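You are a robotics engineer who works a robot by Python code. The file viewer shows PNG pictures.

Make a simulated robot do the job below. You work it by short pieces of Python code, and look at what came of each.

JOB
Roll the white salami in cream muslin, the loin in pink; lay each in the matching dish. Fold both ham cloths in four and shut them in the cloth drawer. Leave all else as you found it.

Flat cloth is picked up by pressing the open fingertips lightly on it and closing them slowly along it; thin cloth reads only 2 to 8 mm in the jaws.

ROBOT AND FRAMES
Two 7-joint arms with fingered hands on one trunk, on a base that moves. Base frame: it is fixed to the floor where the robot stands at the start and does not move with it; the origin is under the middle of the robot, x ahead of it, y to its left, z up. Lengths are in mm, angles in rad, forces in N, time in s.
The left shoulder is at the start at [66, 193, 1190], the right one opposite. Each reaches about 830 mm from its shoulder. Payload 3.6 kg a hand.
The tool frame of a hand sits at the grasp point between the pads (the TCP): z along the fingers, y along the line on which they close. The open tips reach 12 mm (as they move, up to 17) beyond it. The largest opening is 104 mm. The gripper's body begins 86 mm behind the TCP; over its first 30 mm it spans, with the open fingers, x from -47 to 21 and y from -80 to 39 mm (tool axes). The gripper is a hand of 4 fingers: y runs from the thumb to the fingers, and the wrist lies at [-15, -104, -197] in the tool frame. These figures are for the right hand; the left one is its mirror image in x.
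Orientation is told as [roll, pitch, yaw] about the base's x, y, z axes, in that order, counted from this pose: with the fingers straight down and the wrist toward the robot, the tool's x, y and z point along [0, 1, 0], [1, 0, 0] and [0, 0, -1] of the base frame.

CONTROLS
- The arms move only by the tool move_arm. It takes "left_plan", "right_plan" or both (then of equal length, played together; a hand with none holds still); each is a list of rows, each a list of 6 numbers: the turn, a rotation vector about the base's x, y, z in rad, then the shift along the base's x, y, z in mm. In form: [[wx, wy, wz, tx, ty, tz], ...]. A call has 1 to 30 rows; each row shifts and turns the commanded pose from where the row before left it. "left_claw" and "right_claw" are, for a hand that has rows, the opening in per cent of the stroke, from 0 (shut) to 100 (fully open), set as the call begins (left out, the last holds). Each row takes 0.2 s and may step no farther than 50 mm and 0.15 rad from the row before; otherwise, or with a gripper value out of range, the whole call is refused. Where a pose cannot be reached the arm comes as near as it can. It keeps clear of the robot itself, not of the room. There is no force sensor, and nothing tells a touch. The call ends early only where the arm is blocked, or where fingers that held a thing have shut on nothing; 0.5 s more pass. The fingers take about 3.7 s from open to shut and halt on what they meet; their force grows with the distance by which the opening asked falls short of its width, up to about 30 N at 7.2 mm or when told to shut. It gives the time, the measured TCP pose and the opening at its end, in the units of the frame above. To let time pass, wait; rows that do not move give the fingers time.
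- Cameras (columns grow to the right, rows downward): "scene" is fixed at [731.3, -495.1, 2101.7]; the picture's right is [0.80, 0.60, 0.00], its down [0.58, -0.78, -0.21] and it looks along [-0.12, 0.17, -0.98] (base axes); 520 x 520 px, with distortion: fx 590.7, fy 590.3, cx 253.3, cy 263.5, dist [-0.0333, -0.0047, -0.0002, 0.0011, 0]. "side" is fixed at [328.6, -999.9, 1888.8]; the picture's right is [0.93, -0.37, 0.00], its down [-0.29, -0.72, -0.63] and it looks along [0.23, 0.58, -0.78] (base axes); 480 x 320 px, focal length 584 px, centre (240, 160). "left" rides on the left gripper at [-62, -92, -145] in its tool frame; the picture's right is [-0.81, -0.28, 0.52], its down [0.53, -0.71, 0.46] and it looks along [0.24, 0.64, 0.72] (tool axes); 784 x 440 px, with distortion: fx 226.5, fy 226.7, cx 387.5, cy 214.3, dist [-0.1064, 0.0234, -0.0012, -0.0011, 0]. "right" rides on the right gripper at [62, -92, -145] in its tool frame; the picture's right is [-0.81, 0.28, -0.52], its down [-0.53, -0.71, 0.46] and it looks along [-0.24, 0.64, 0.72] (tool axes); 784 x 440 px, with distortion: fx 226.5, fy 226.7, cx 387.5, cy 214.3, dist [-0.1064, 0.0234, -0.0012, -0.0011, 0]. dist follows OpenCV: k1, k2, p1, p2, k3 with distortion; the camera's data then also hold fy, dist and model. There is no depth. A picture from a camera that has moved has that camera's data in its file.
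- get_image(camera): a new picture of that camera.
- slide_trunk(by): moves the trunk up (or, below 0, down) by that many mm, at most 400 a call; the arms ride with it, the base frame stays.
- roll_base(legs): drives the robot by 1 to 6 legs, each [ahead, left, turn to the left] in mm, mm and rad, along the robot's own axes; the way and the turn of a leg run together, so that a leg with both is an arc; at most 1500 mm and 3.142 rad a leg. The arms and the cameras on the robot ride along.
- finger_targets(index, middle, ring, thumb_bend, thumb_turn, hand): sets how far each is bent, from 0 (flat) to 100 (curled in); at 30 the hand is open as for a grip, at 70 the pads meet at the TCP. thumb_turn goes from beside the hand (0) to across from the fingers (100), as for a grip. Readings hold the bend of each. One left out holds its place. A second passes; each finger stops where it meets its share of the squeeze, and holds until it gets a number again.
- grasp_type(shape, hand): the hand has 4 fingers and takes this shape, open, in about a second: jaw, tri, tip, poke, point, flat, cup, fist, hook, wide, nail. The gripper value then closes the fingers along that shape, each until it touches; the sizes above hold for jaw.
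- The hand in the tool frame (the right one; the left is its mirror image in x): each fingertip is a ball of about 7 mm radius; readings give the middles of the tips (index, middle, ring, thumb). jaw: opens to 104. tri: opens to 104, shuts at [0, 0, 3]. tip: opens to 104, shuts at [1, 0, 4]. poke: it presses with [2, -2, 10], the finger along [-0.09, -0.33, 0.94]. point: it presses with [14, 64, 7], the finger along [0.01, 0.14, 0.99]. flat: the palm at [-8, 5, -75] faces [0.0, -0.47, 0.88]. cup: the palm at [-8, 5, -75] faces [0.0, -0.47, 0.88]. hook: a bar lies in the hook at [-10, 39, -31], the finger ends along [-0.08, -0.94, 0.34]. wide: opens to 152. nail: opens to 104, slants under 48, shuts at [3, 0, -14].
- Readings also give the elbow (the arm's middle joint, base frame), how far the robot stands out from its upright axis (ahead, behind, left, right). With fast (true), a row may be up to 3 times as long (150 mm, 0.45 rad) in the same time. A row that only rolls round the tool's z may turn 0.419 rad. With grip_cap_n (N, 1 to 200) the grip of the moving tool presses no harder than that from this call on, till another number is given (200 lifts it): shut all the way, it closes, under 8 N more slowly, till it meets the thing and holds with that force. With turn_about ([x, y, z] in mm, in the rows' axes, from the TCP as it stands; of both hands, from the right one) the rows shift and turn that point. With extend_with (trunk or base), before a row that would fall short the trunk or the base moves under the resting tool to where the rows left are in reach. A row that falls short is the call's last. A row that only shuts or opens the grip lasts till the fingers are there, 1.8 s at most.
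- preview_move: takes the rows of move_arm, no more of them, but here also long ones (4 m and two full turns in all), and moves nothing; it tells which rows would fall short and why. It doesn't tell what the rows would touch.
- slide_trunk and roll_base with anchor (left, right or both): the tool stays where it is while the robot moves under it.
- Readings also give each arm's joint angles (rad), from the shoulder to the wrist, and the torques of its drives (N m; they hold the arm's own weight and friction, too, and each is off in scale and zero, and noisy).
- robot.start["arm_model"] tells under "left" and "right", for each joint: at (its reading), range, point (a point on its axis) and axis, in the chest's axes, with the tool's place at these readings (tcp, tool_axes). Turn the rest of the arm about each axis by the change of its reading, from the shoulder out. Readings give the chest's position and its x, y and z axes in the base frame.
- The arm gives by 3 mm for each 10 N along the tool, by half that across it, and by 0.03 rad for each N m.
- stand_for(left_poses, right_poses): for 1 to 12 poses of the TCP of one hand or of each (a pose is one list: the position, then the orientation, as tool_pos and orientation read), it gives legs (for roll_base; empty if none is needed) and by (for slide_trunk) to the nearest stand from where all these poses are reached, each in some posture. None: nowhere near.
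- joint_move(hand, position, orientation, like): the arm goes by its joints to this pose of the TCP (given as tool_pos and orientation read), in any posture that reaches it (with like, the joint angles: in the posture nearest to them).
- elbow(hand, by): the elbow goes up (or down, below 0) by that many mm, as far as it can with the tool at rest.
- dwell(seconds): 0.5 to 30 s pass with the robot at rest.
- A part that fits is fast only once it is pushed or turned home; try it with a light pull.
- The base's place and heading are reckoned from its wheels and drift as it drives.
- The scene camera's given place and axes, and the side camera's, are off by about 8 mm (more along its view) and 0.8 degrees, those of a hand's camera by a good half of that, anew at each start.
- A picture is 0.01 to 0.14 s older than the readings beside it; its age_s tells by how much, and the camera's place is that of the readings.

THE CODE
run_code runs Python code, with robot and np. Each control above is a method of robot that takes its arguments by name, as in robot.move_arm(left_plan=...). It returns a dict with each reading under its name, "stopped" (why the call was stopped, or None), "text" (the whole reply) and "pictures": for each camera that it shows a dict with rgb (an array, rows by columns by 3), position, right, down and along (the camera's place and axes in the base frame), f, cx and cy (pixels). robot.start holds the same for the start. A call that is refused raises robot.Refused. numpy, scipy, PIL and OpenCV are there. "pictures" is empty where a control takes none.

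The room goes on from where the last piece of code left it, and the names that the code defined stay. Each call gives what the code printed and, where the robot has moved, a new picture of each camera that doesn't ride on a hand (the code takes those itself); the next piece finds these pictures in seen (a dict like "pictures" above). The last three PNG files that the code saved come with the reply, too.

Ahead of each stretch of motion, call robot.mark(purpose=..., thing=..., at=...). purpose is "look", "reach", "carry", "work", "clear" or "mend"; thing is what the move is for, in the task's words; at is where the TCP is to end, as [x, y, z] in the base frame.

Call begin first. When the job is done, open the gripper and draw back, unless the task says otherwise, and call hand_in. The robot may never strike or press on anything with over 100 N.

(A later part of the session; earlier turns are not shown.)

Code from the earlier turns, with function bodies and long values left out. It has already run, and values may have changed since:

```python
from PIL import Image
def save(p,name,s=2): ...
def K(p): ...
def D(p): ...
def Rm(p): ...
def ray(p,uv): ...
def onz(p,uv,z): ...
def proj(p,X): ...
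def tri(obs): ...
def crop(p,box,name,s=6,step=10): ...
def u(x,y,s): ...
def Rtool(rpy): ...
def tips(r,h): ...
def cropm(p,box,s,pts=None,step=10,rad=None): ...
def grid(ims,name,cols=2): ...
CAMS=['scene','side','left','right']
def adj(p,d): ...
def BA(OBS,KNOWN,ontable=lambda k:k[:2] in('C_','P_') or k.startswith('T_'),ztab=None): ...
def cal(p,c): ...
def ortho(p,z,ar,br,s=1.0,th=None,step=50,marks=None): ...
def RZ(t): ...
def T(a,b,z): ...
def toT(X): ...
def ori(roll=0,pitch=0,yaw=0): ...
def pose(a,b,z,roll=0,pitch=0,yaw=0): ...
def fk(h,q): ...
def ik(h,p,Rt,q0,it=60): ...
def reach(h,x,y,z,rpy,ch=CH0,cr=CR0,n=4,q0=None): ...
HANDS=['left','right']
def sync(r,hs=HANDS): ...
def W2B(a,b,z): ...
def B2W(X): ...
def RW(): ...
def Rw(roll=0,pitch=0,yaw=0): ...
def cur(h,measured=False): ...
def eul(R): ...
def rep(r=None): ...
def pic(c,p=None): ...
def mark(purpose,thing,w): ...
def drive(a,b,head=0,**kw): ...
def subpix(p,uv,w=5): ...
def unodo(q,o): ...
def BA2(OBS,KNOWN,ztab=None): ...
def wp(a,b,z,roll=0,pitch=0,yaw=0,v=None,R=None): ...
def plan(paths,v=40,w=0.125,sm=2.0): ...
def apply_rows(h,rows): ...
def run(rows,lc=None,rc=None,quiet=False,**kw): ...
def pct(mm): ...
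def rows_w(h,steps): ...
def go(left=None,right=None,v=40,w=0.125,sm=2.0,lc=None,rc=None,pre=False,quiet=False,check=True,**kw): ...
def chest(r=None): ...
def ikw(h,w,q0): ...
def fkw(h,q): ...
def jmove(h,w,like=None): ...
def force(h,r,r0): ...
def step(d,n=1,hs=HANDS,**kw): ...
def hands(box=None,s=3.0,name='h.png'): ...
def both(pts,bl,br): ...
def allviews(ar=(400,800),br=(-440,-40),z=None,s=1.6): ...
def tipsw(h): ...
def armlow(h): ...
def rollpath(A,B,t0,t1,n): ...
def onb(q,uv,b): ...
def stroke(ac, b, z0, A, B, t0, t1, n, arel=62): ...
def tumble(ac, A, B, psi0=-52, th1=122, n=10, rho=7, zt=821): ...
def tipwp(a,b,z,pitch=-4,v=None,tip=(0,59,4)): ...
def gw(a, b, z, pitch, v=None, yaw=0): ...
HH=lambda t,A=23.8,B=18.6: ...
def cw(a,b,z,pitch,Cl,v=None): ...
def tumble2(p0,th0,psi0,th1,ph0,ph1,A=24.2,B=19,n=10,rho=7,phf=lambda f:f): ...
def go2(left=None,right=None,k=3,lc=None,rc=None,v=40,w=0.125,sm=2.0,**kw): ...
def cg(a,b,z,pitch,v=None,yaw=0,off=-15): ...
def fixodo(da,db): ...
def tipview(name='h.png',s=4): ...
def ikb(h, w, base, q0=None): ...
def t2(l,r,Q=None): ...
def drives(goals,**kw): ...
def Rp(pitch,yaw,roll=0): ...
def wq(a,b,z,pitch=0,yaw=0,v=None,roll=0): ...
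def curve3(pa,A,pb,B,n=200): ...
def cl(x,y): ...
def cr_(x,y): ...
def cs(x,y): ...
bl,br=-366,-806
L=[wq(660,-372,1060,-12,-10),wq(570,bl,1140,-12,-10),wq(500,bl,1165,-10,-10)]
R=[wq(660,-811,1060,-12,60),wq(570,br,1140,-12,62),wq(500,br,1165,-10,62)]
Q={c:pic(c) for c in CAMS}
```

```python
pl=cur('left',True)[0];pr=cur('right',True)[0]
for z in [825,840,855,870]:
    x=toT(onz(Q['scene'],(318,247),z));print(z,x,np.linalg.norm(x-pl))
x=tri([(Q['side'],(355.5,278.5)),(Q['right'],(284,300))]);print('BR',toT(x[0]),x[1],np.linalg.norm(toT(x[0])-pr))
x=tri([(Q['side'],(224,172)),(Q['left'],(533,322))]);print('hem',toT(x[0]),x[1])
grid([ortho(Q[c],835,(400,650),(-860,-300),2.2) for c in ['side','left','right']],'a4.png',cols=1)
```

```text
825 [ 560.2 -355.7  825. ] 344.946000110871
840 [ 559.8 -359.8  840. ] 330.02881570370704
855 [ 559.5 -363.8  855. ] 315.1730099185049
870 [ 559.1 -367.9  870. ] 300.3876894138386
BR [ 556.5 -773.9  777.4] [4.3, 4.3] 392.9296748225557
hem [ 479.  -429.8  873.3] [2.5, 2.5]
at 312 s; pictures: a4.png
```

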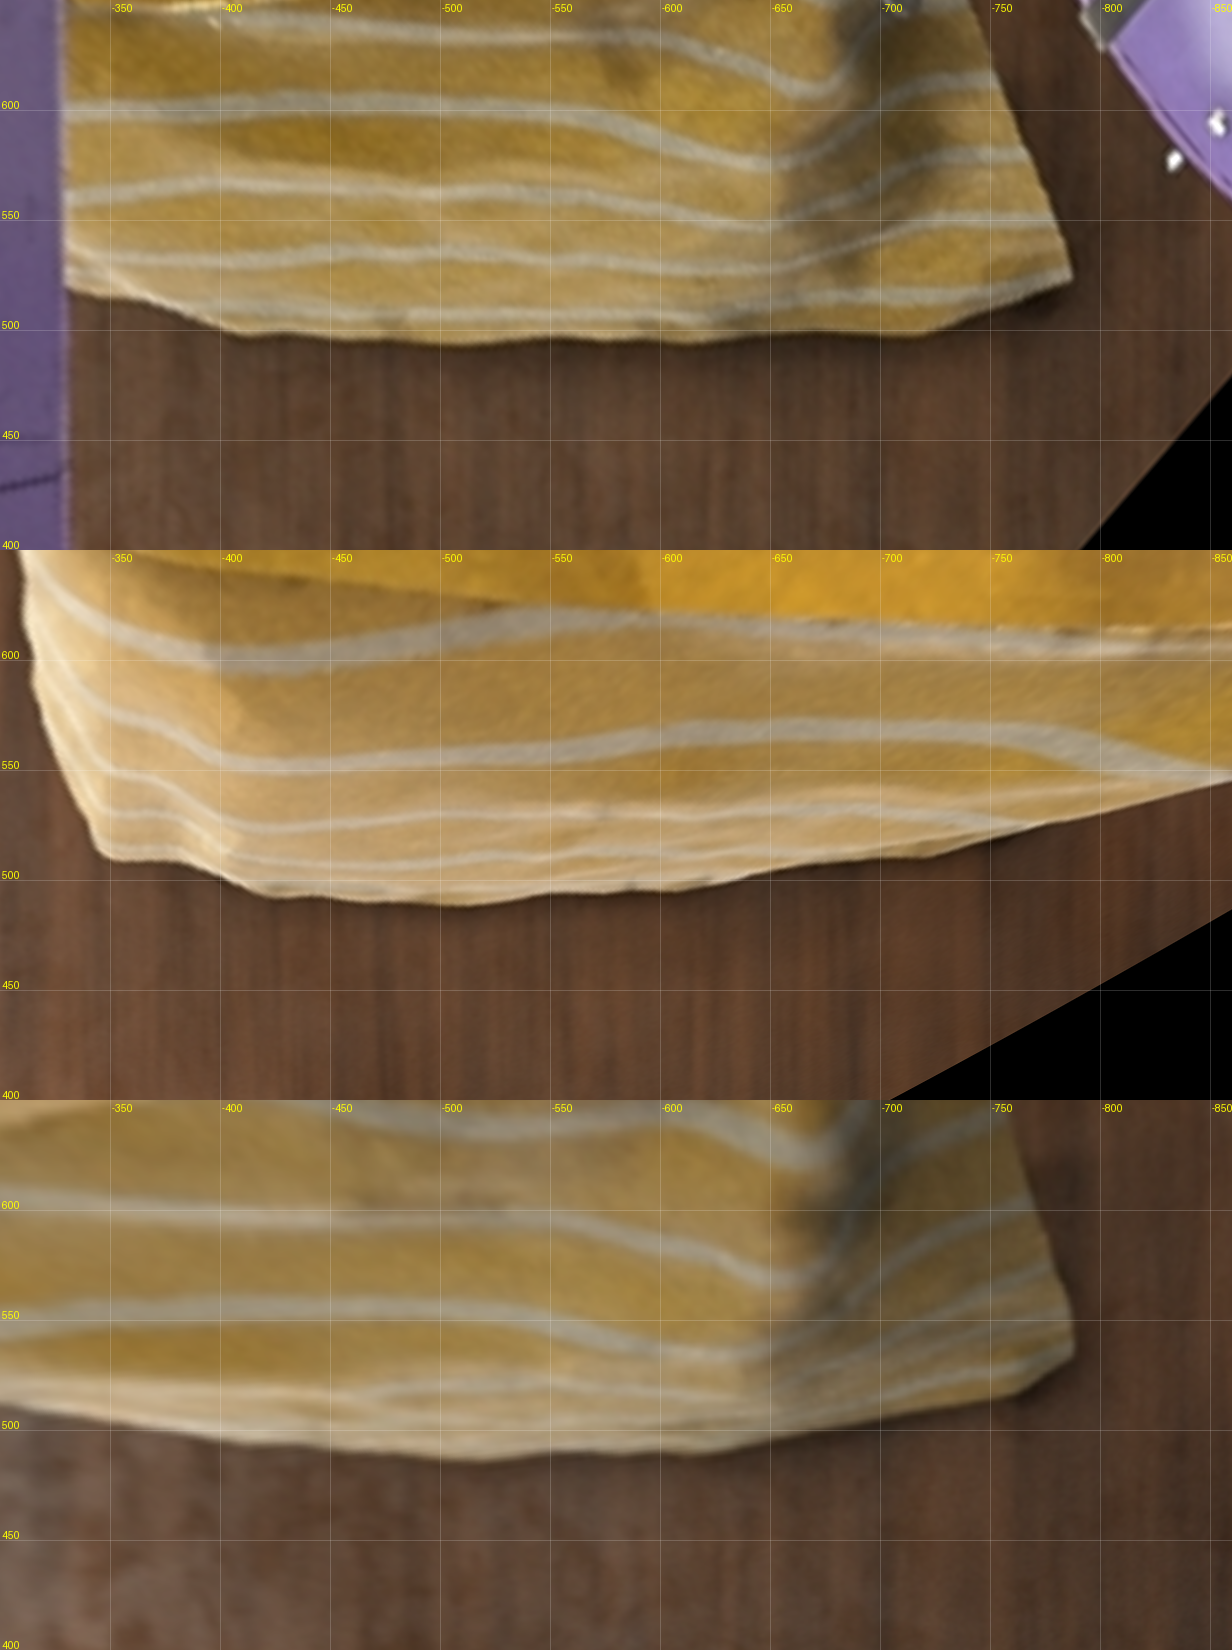

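```python
mark('work','yellow ham cloth',(745,-440,975))
P=[(490,-352,1197),(520,-366,1168),(548,-395,1142),(585,-432,1124),(650,-442,1068),(742,-442,975)]
L=[wq(a,b,z,-10 if a<700 else -14,-8) for a,b,z in P]
R=[wq(a,b-442,z,-10 if a<700 else -16,62 if a<700 else 55) for a,b,z in P]
r=go(left=L,right=R,v=22)
Q={c:pic(c) for c in CAMS}
grid([Image.fromarray(Q[c]['rgb']).resize((1176,660),Image.LANCZOS) for c in HANDS],'h5.png',cols=1)
grid([ortho(Q[c],823,(340,860),(-950,-340),1.4) for c in ['scene','side']],'a5.png')
```

```text
left [ 742.5 -442.2  974.9] [  1.9 -13.9  -8. ] err [ 0.5 -0.2 -0.1] [-0.1 -0.   0.2] open 0.0 bend [70.0, 71.0, 72.0, 70.0, 100.0] elbow [ 381. -220. 1155.]
right [ 741.6 -883.9  975. ] [-13.2  -9.2  55.8] err [-0.4  0.1 -0. ] [ 0.1 -0.  -0.2] open 0.0 bend [66.0, 73.0, 72.0, 70.0, 100.0] elbow [ 352. -996. 1134.]
t 317.6 base [  63.8 -595.6] -0.2 chest [ 109.6 -594.6 1201.6] tilt 24.6
at 319 s; pictures: scene, side, h5.png, a5.png
```

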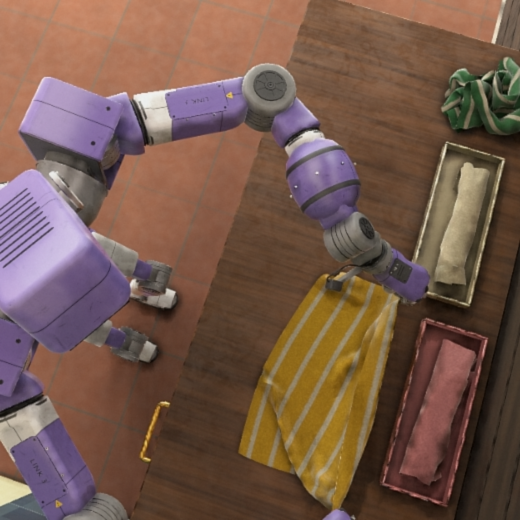

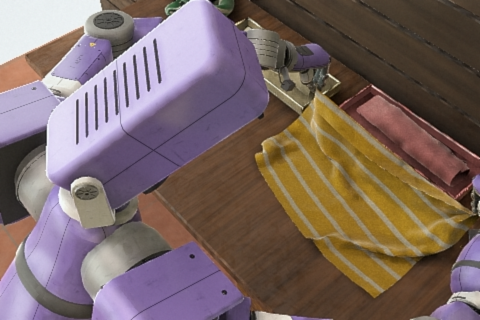

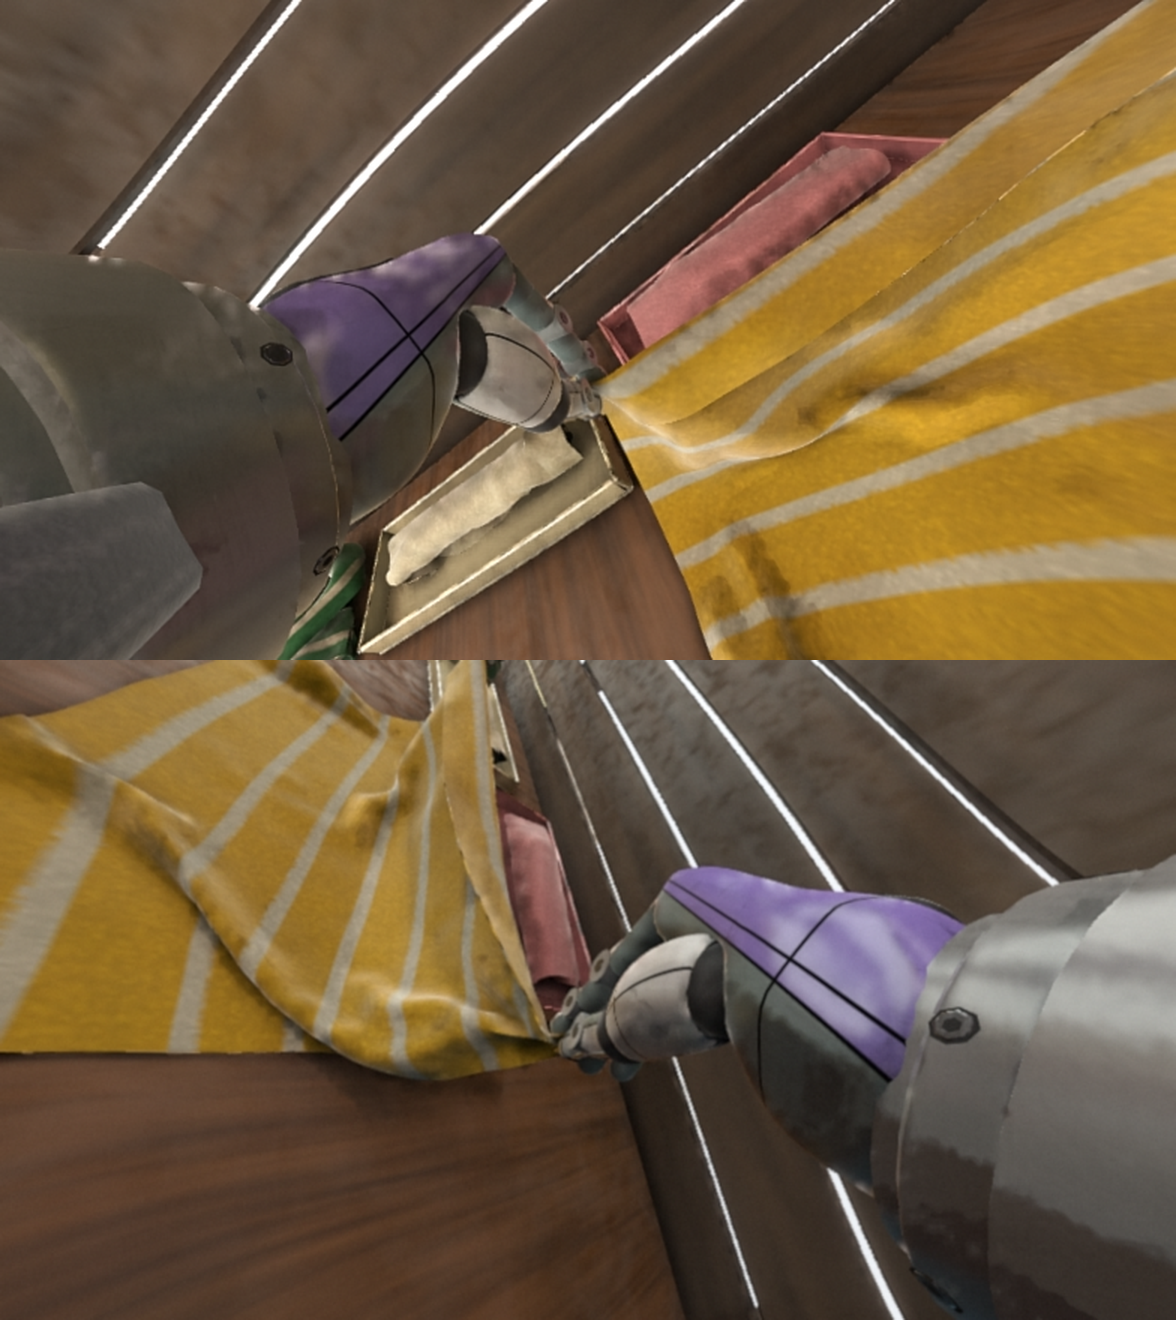

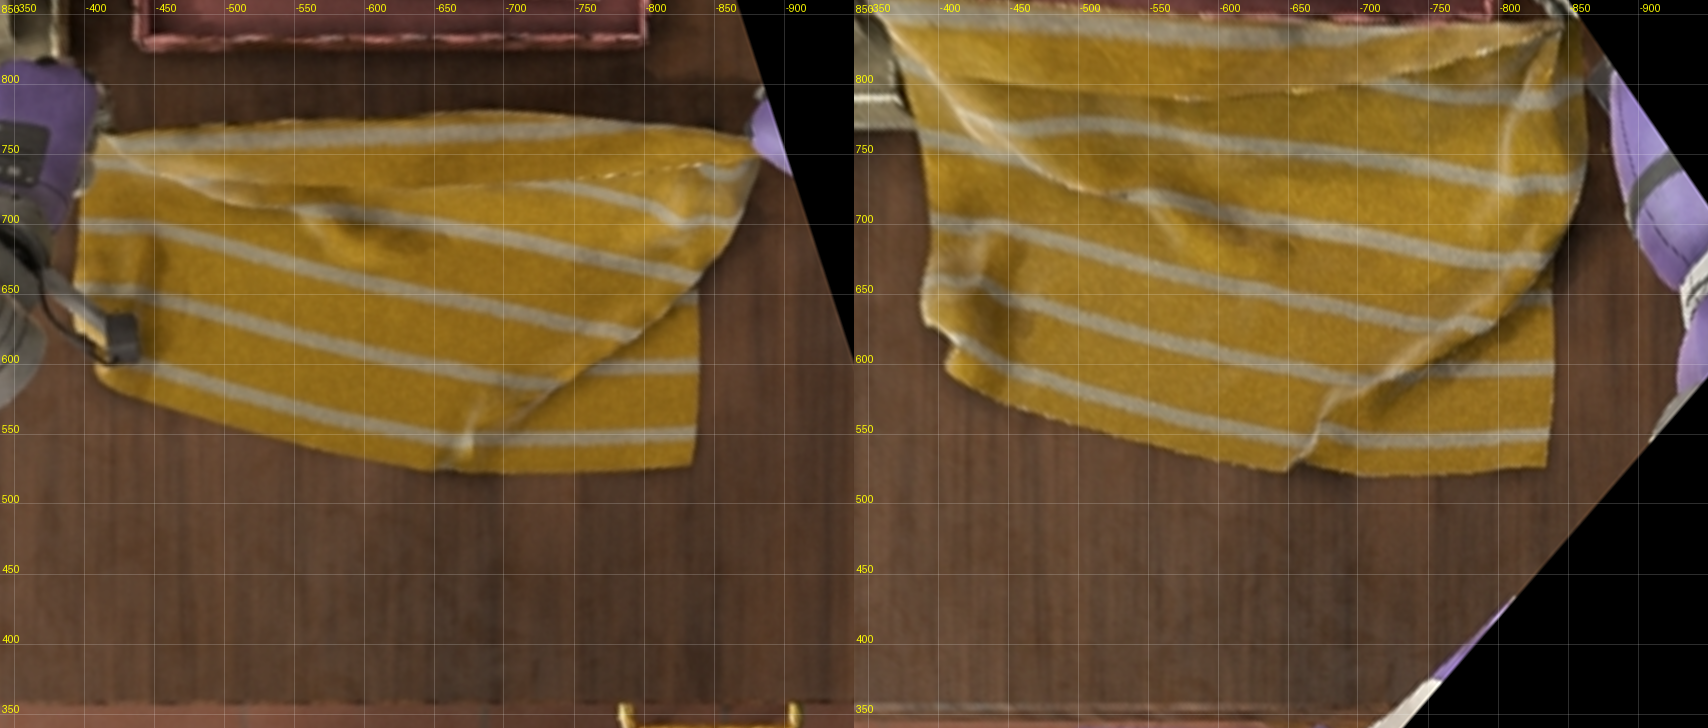

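```python
mark('mend','yellow ham cloth',(715,-440,1200))
P=[(740,-441,1100),(718,-440,1205)]
L=[wq(a,b,z,-14,-8) for a,b,z in P]
R=[wq(a,b-444,z,-16,55) for a,b,z in P]
r=go(left=L,right=R,v=30)
Q={c:pic(c) for c in CAMS}
grid([Image.fromarray(Q[c]['rgb']).resize((1176,660),Image.LANCZOS) for c in HANDS],'h6.png',cols=1)
```

```text
left [ 717.5 -440.4 1205.4] [  1.9 -13.9  -8. ] err [-0.5 -0.4  0.4] [-0.1 -0.   0.2] open 0.0 bend [70.0, 71.0, 72.0, 70.0, 100.0] elbow [ 379. -226. 1260.]
right [ 717.5 -884.7 1205.1] [-13.2  -9.2  55.7] err [-0.5 -0.7  0.1] [ 0.1 -0.  -0.3] open 0.0 bend [66.0, 73.0, 72.0, 70.0, 100.0] elbow [ 364. -987. 1240.]
t 321.4 base [  63.8 -595.7] -0.2 chest [ 109.8 -594.6 1200.6] tilt 24.7
at 323 s; pictures: scene, side, h6.png
```

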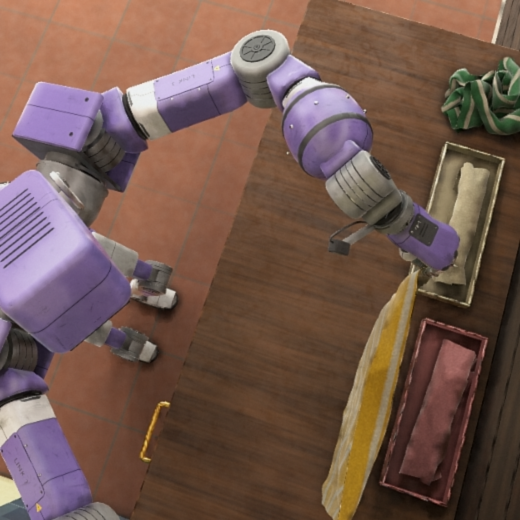

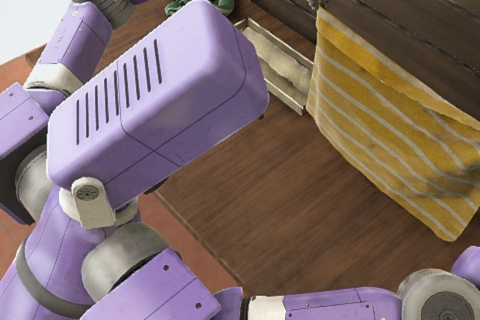

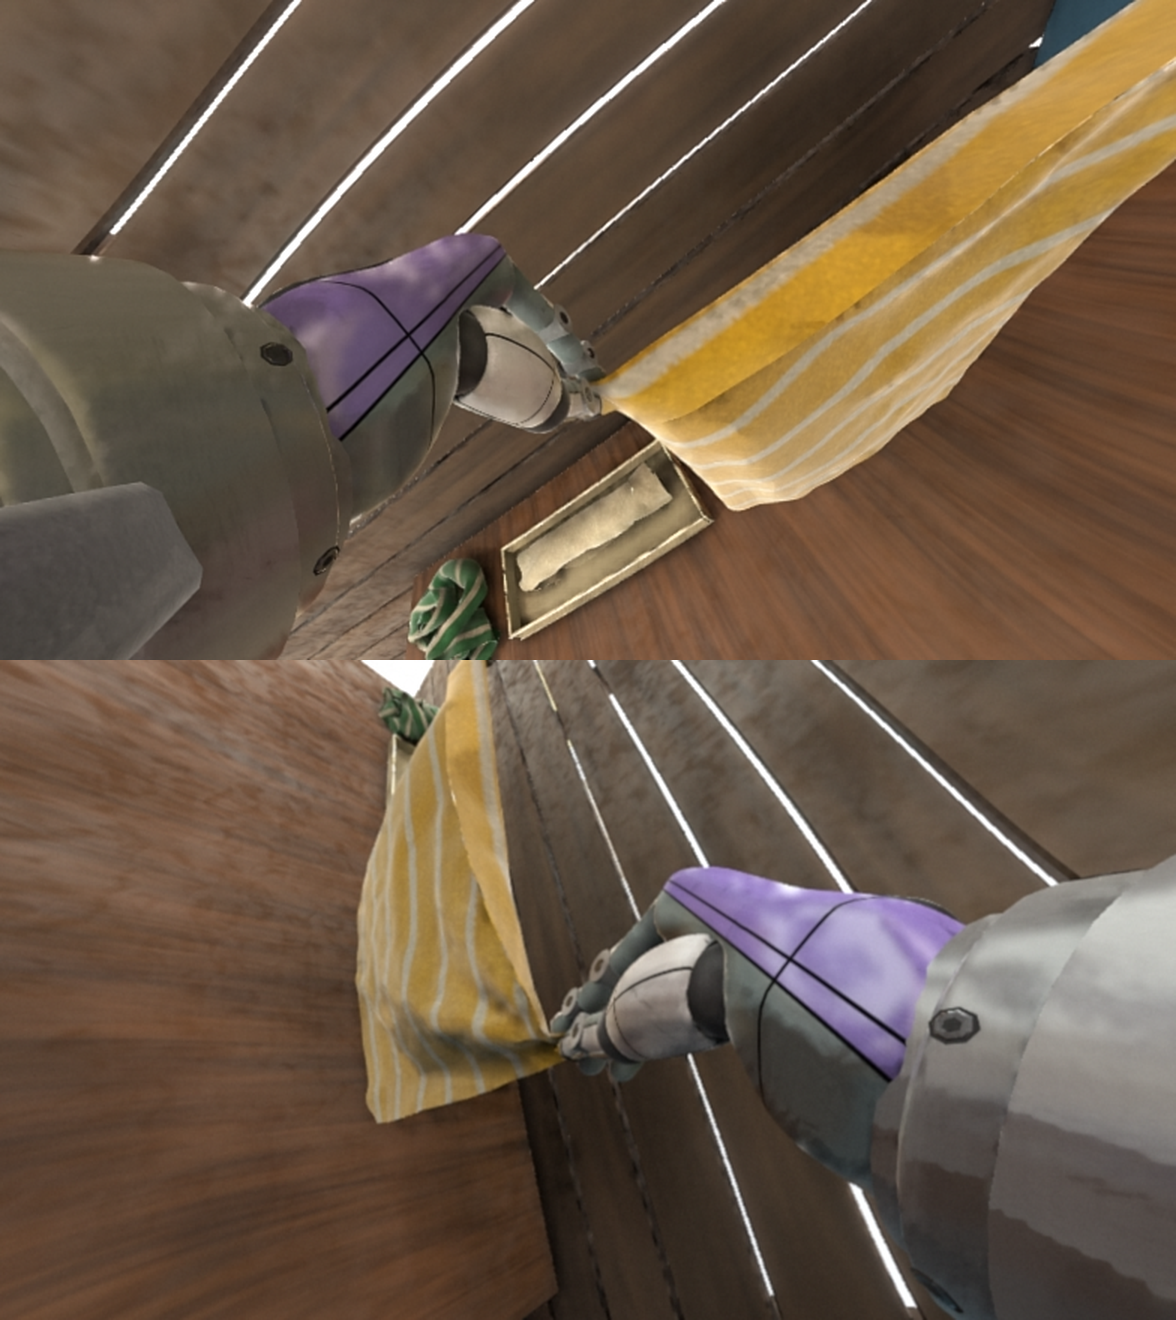

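```python
mark('work','yellow ham cloth',(500,-440,950))
P=[(722,1185,-14,55),(690,1150,-13,57),(595,1048,-8,62),(500,950,-3,66)]
L=[wq(a,-440,z,p,-10) for a,z,p,y in P]
R=[wq(a,-884,z,p,y) for a,z,p,y in P]
r=go(left=L,right=R,v=25)
Q={c:pic(c) for c in CAMS}
grid([Image.fromarray(Q[c]['rgb']).resize((1176,660),Image.LANCZOS) for c in HANDS],'h7.png',cols=1)
grid([ortho(Q[c],823,(340,860),(-950,-340),1.4) for c in ['scene','side']],'a7.png')
```

```text
left [ 499.6 -440.1  949.3] [ 0.4 -3.1 -9.8] err [-0.4 -0.1 -0.7] [-0.1 -0.1  0.2] open 0.0 bend [70.0, 71.0, 72.0, 70.0, 100.0] elbow [ 290. -135. 1161.]
right [ 499.5 -884.5  950. ] [-2.5 -1.2 66. ] err [-0.5 -0.5 -0. ] [ 0.1  0.2 -0. ] open 0.0 bend [66.0, 73.0, 72.0, 70.0, 100.0] elbow [  193. -1093.  1167.]
t 326.8 base [  63.8 -595.6] -0.2 chest [ 110.  -594.6 1200.4] tilt 24.7
at 328 s; pictures: scene, side, h7.png, a7.png
```

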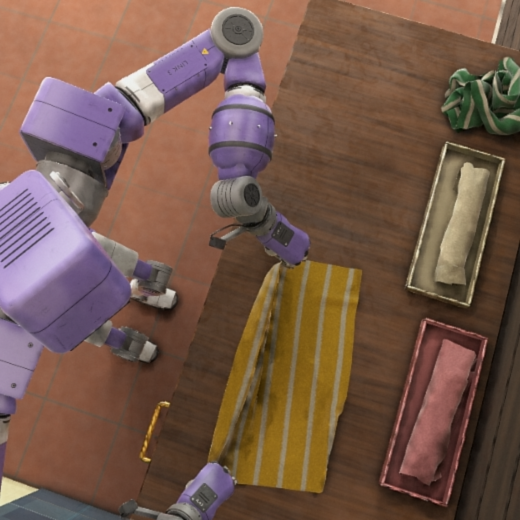

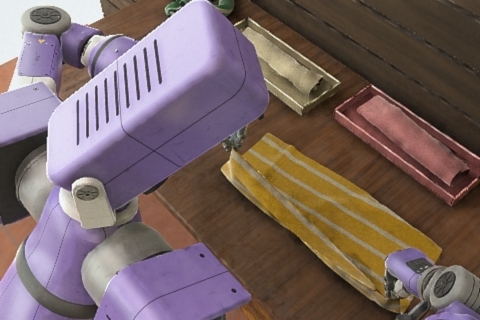

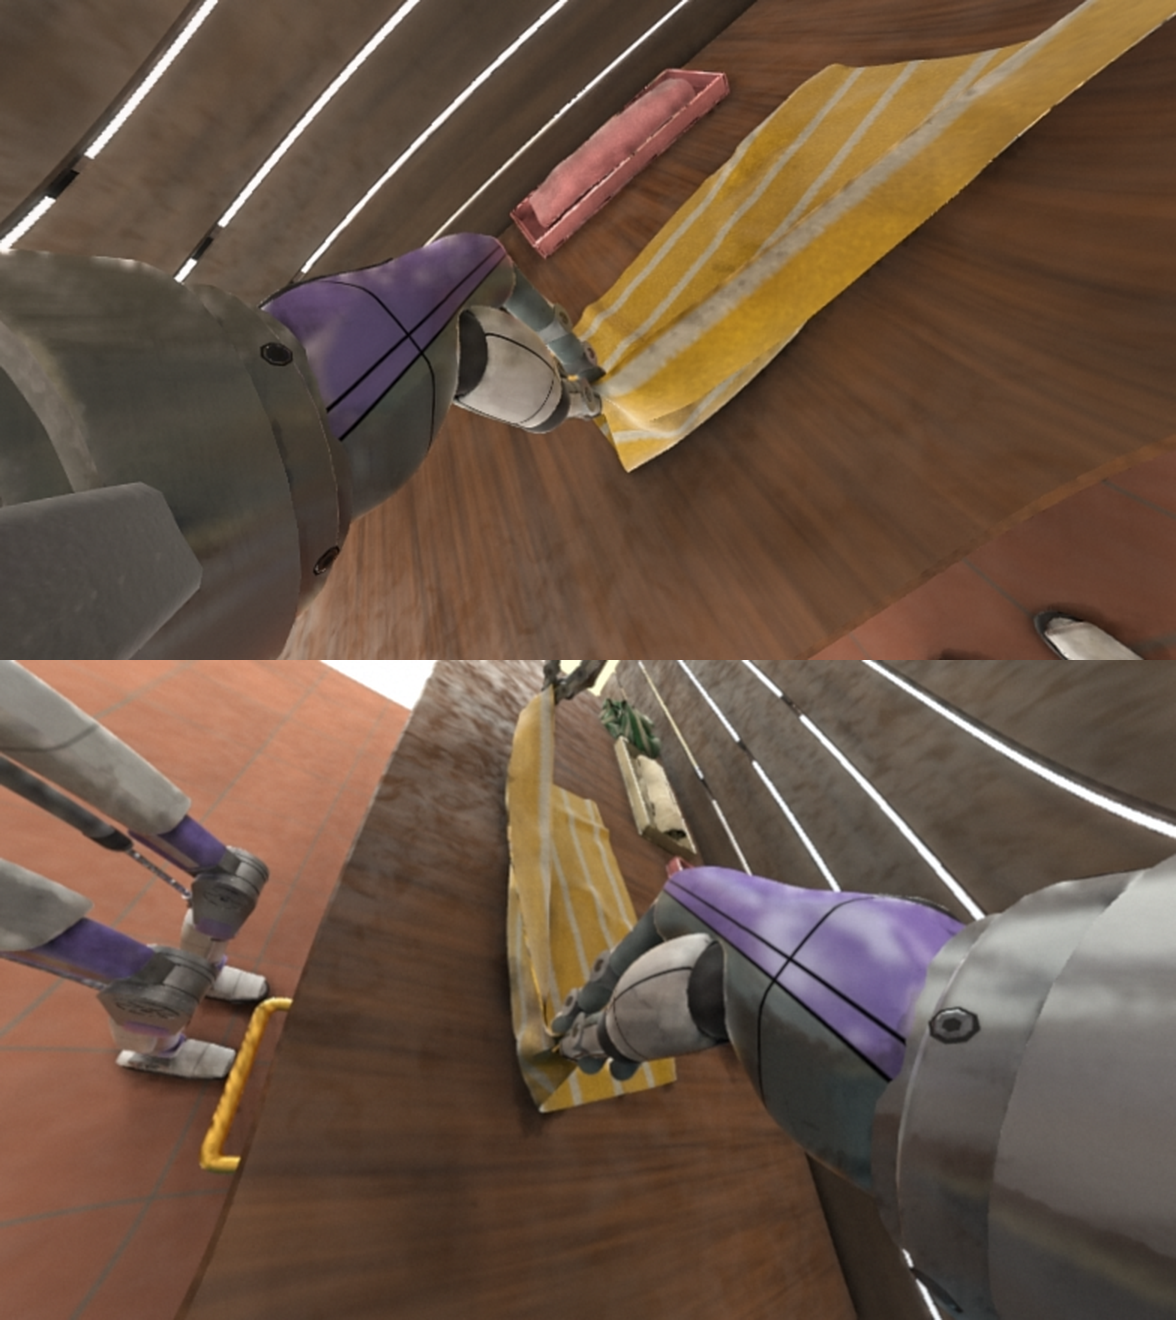

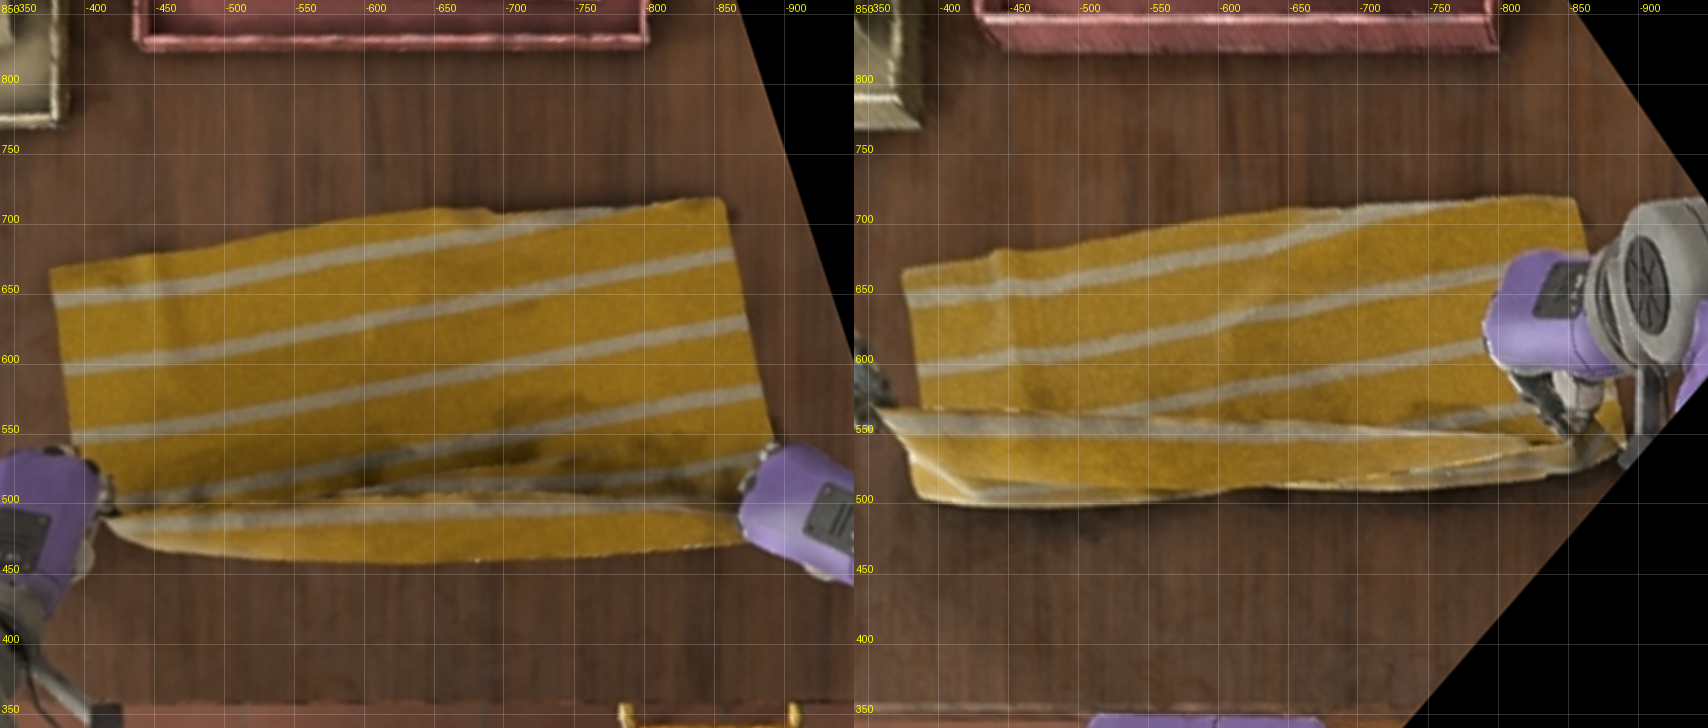

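```python
ea=np.array([np.cos(np.radians(10)),np.sin(np.radians(10)),0]);eb=np.array([-ea[1],ea[0],0])
FL=np.array([497,-402,0])-10*eb;FR=np.array([580,-882,0])+28*eb
def arcp(F,r,th,k=1): 
    p=F+ea*r*k*np.cos(np.radians(th));return (p[0],p[1],828+r*k*np.sin(np.radians(th)))
L=[wq(*arcp(FL,145,88,.90),0,-8),wq(*arcp(FL,145,60,.92),3,-5),wq(*arcp(FL,145,35,.96),6,-3,v=18),wq(*arcp(FL,145,16,1.0),8,-2,v=14)]
R=[wq(*arcp(FR,157,98,.90),0,68),wq(*arcp(FR,157,64,.92),0,70),wq(*arcp(FR,157,36,.96),0,72,v=18),wq(*arcp(FR,157,15,1.0),0,72,v=14)]
for l,r_ in zip(L,R): print(l[0].round(),r_[0].round(),np.linalg.norm(l[0]-r_[0]).round())
mark('work','yellow ham cloth',tuple(L[-1][0]))
r=go(left=L,right=R,v=22)
Q={c:pic(c) for c in CAMS}
hands(name='h8.png')
grid([ortho(Q[c],826,(440,800),(-950,-330),2.2) for c in ['scene']],'a8.png',cols=1)
```

```text
[ 503. -411.  958.] [ 556. -858.  968.] 450.0
[ 564. -400.  944.] [ 637. -843.  958.] 449.0
[ 611. -392.  908.] [ 695. -833.  917.] 449.0
[ 636. -388.  868.] [ 724. -828.  869.] 449.0
17 rows: right hand would fall short: row 16 (row 16: the arm is stretched; short by 8.0 mm and 0.0 rad; the last pose is in reach with the trunk moved by -50.0 mm; with extend_with the robot looks for a place from which the rows are in reach)
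Traceback (most recent call last):
  File "code110", line 9, in <module>
    r=go(left=L,right=R,v=22)
  File "code19", line 18, in go
    if 'every row is in reach' not in txt: print(N,'rows:',txt);raise RuntimeError('preview says short; nothing moved')
                                                                ^^^^^^^^^^^^^^^^^^^^^^^^^^^^^^^^^^^^^^^^^^^^^^^^^^^^^^^
RuntimeError: preview says short; nothing moved
at 329 s; pictures: scene, side
```

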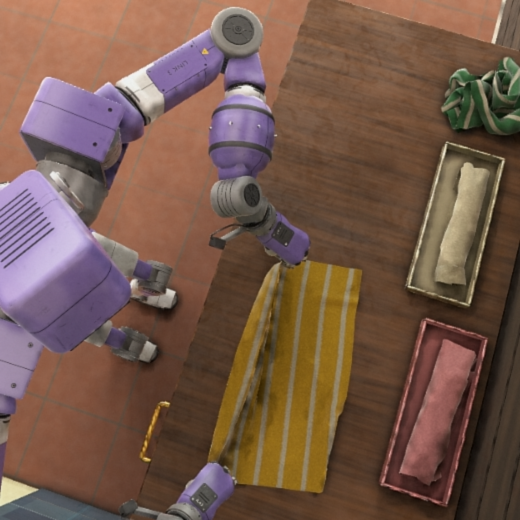

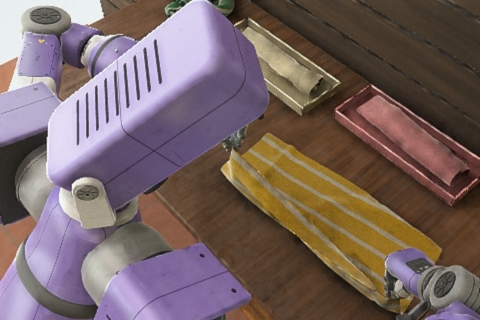

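```python
FL=np.array([497,-402,0])-12*eb;FR=np.array([580,-882,0])+30*eb
L=[wq(*arcp(FL,145,88,.90),0,-8),wq(*arcp(FL,145,60,.92),3,-5),wq(*arcp(FL,145,35,.96),6,-3,v=18),wq(*arcp(FL,145,16,1.0),8,-2,v=14)]
R=[wq(*arcp(FR,157,98,.90),0,66),wq(*arcp(FR,157,64,.92),0,62),wq(*arcp(FR,157,36,.96),0,58,v=18),wq(*arcp(FR,157,15,1.0),0,54,v=14)]
r=go(left=L,right=R,v=22)
Q={c:pic(c) for c in CAMS}
hands(name='h8.png')
grid([ortho(Q[c],826,(440,800),(-950,-330),2.2) for c in ['scene']],'a8.png',cols=1)
```

```text
left [ 636.1 -389.6  867.6] [-0.3  7.8 -2. ] err [-0.2 -0.  -0.4] [-0.  -0.2  0. ] open 0.0 bend [70.0, 71.0, 72.0, 70.0, 100.0] elbow [ 347. -184. 1136.]
right [ 723.9 -826.6  868.4] [ 0.3  0.1 54.1] err [-0.2 -0.5 -0.2] [0.1 0.3 0.1] open 0.0 bend [66.0, 73.0, 72.0, 70.0, 100.0] elbow [ 389. -935. 1105.]
t 333.6 base [  63.8 -595.7] -0.2 chest [ 109.9 -594.5 1200.6] tilt 24.7
at 335 s; pictures: scene, side, h8.png, a8.png
```

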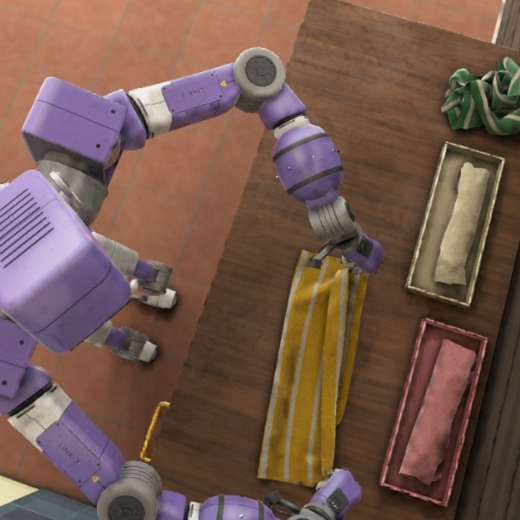

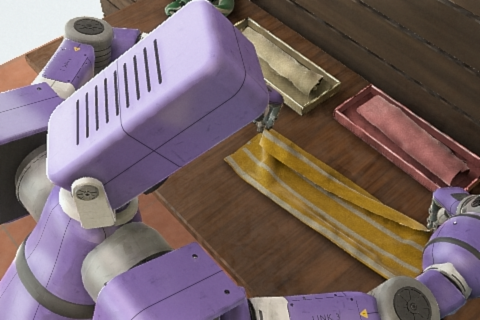

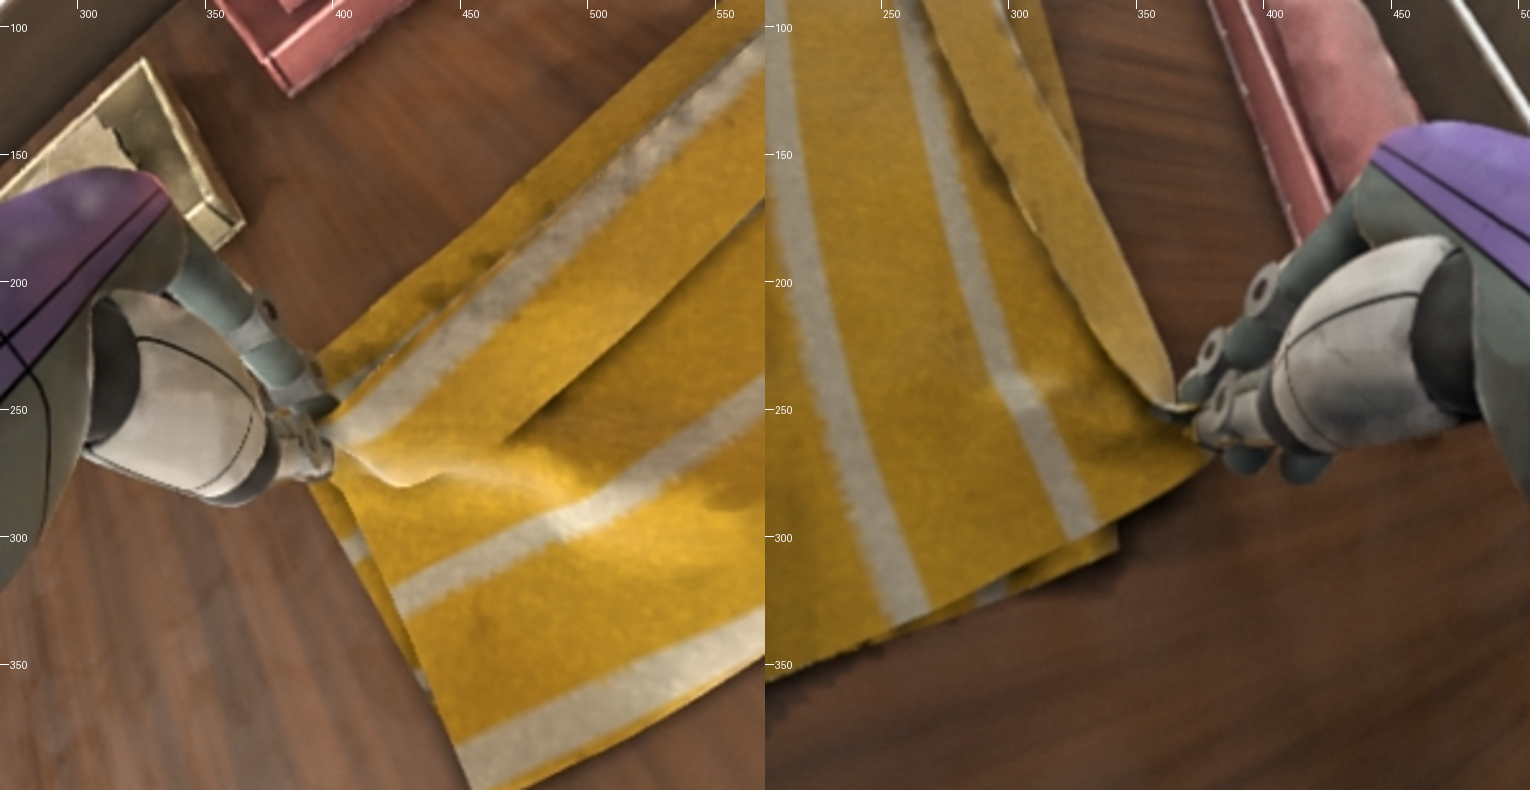

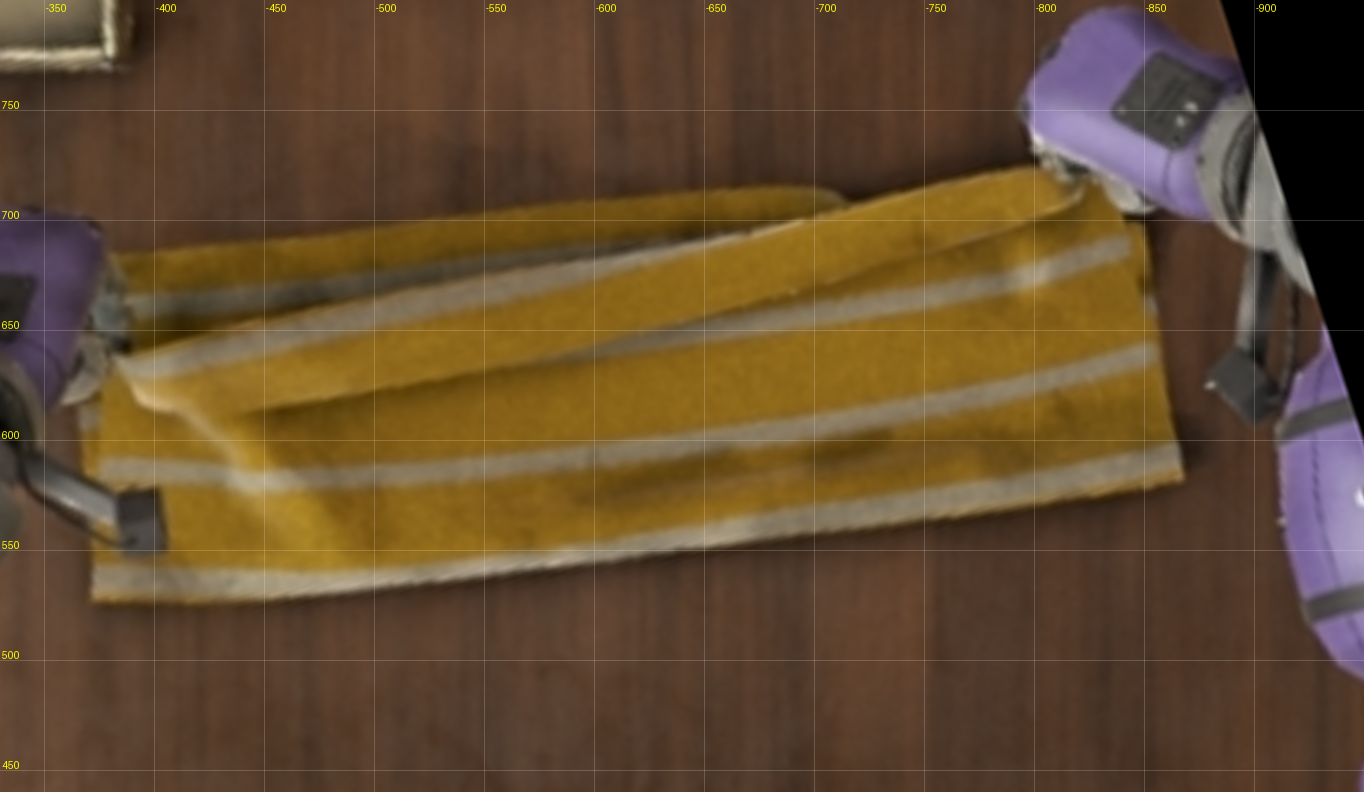

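```python
ea=np.array([np.cos(np.radians(7)),np.sin(np.radians(7)),0]);eb=np.array([-ea[1],ea[0],0])
TL=np.array([651,-381,826.]);TR=np.array([717,-821,826.])
P=[(-75,85,None),(-150,122,None),(-158,120,None),(-125,120,None),(-70,72,18),(-22,32,14)]
L=[wq(*(TL+ea*d+[0,0,h]),pp,-3,v=v) for (d,h,v),pp in zip(P,[5,2,2,3,6,8])]
R=[wq(*(TR+ea*d*1.07+[0,0,h*1.07]),0,y,v=v) for (d,h,v),y in zip(P,[58,63,63,61,58,55])]
mark('mend','yellow ham cloth',tuple(L[-1][0]))
r=go(left=L,right=R,v=25)
Q={c:pic(c) for c in CAMS}
hands(name='h9.png')
grid([ortho(Q[c],826,(440,800),(-950,-330),2.2) for c in ['scene']],'a9.png',cols=1)
```

```text
left [ 629.  -383.4  857.8] [-0.3  8.1 -3.1] err [-0.1  0.3 -0.2] [ 0.1  0.1 -0.1] open 0.0 bend [70.0, 71.0, 72.0, 70.0, 100.0] elbow [ 342. -179. 1136.]
right [ 692.9 -824.7  859.8] [-0.1  0.3 55.1] err [-0.8 -0.8 -0.4] [-0.3  0.1  0.1] open 0.0 bend [66.0, 73.0, 72.0, 70.0, 100.0] elbow [ 364. -970. 1097.]
t 340.6 base [  63.8 -595.6] -0.2 chest [ 109.8 -594.6 1200.8] tilt 24.7
at 341 s; pictures: scene, side, h9.png, a9.png
```

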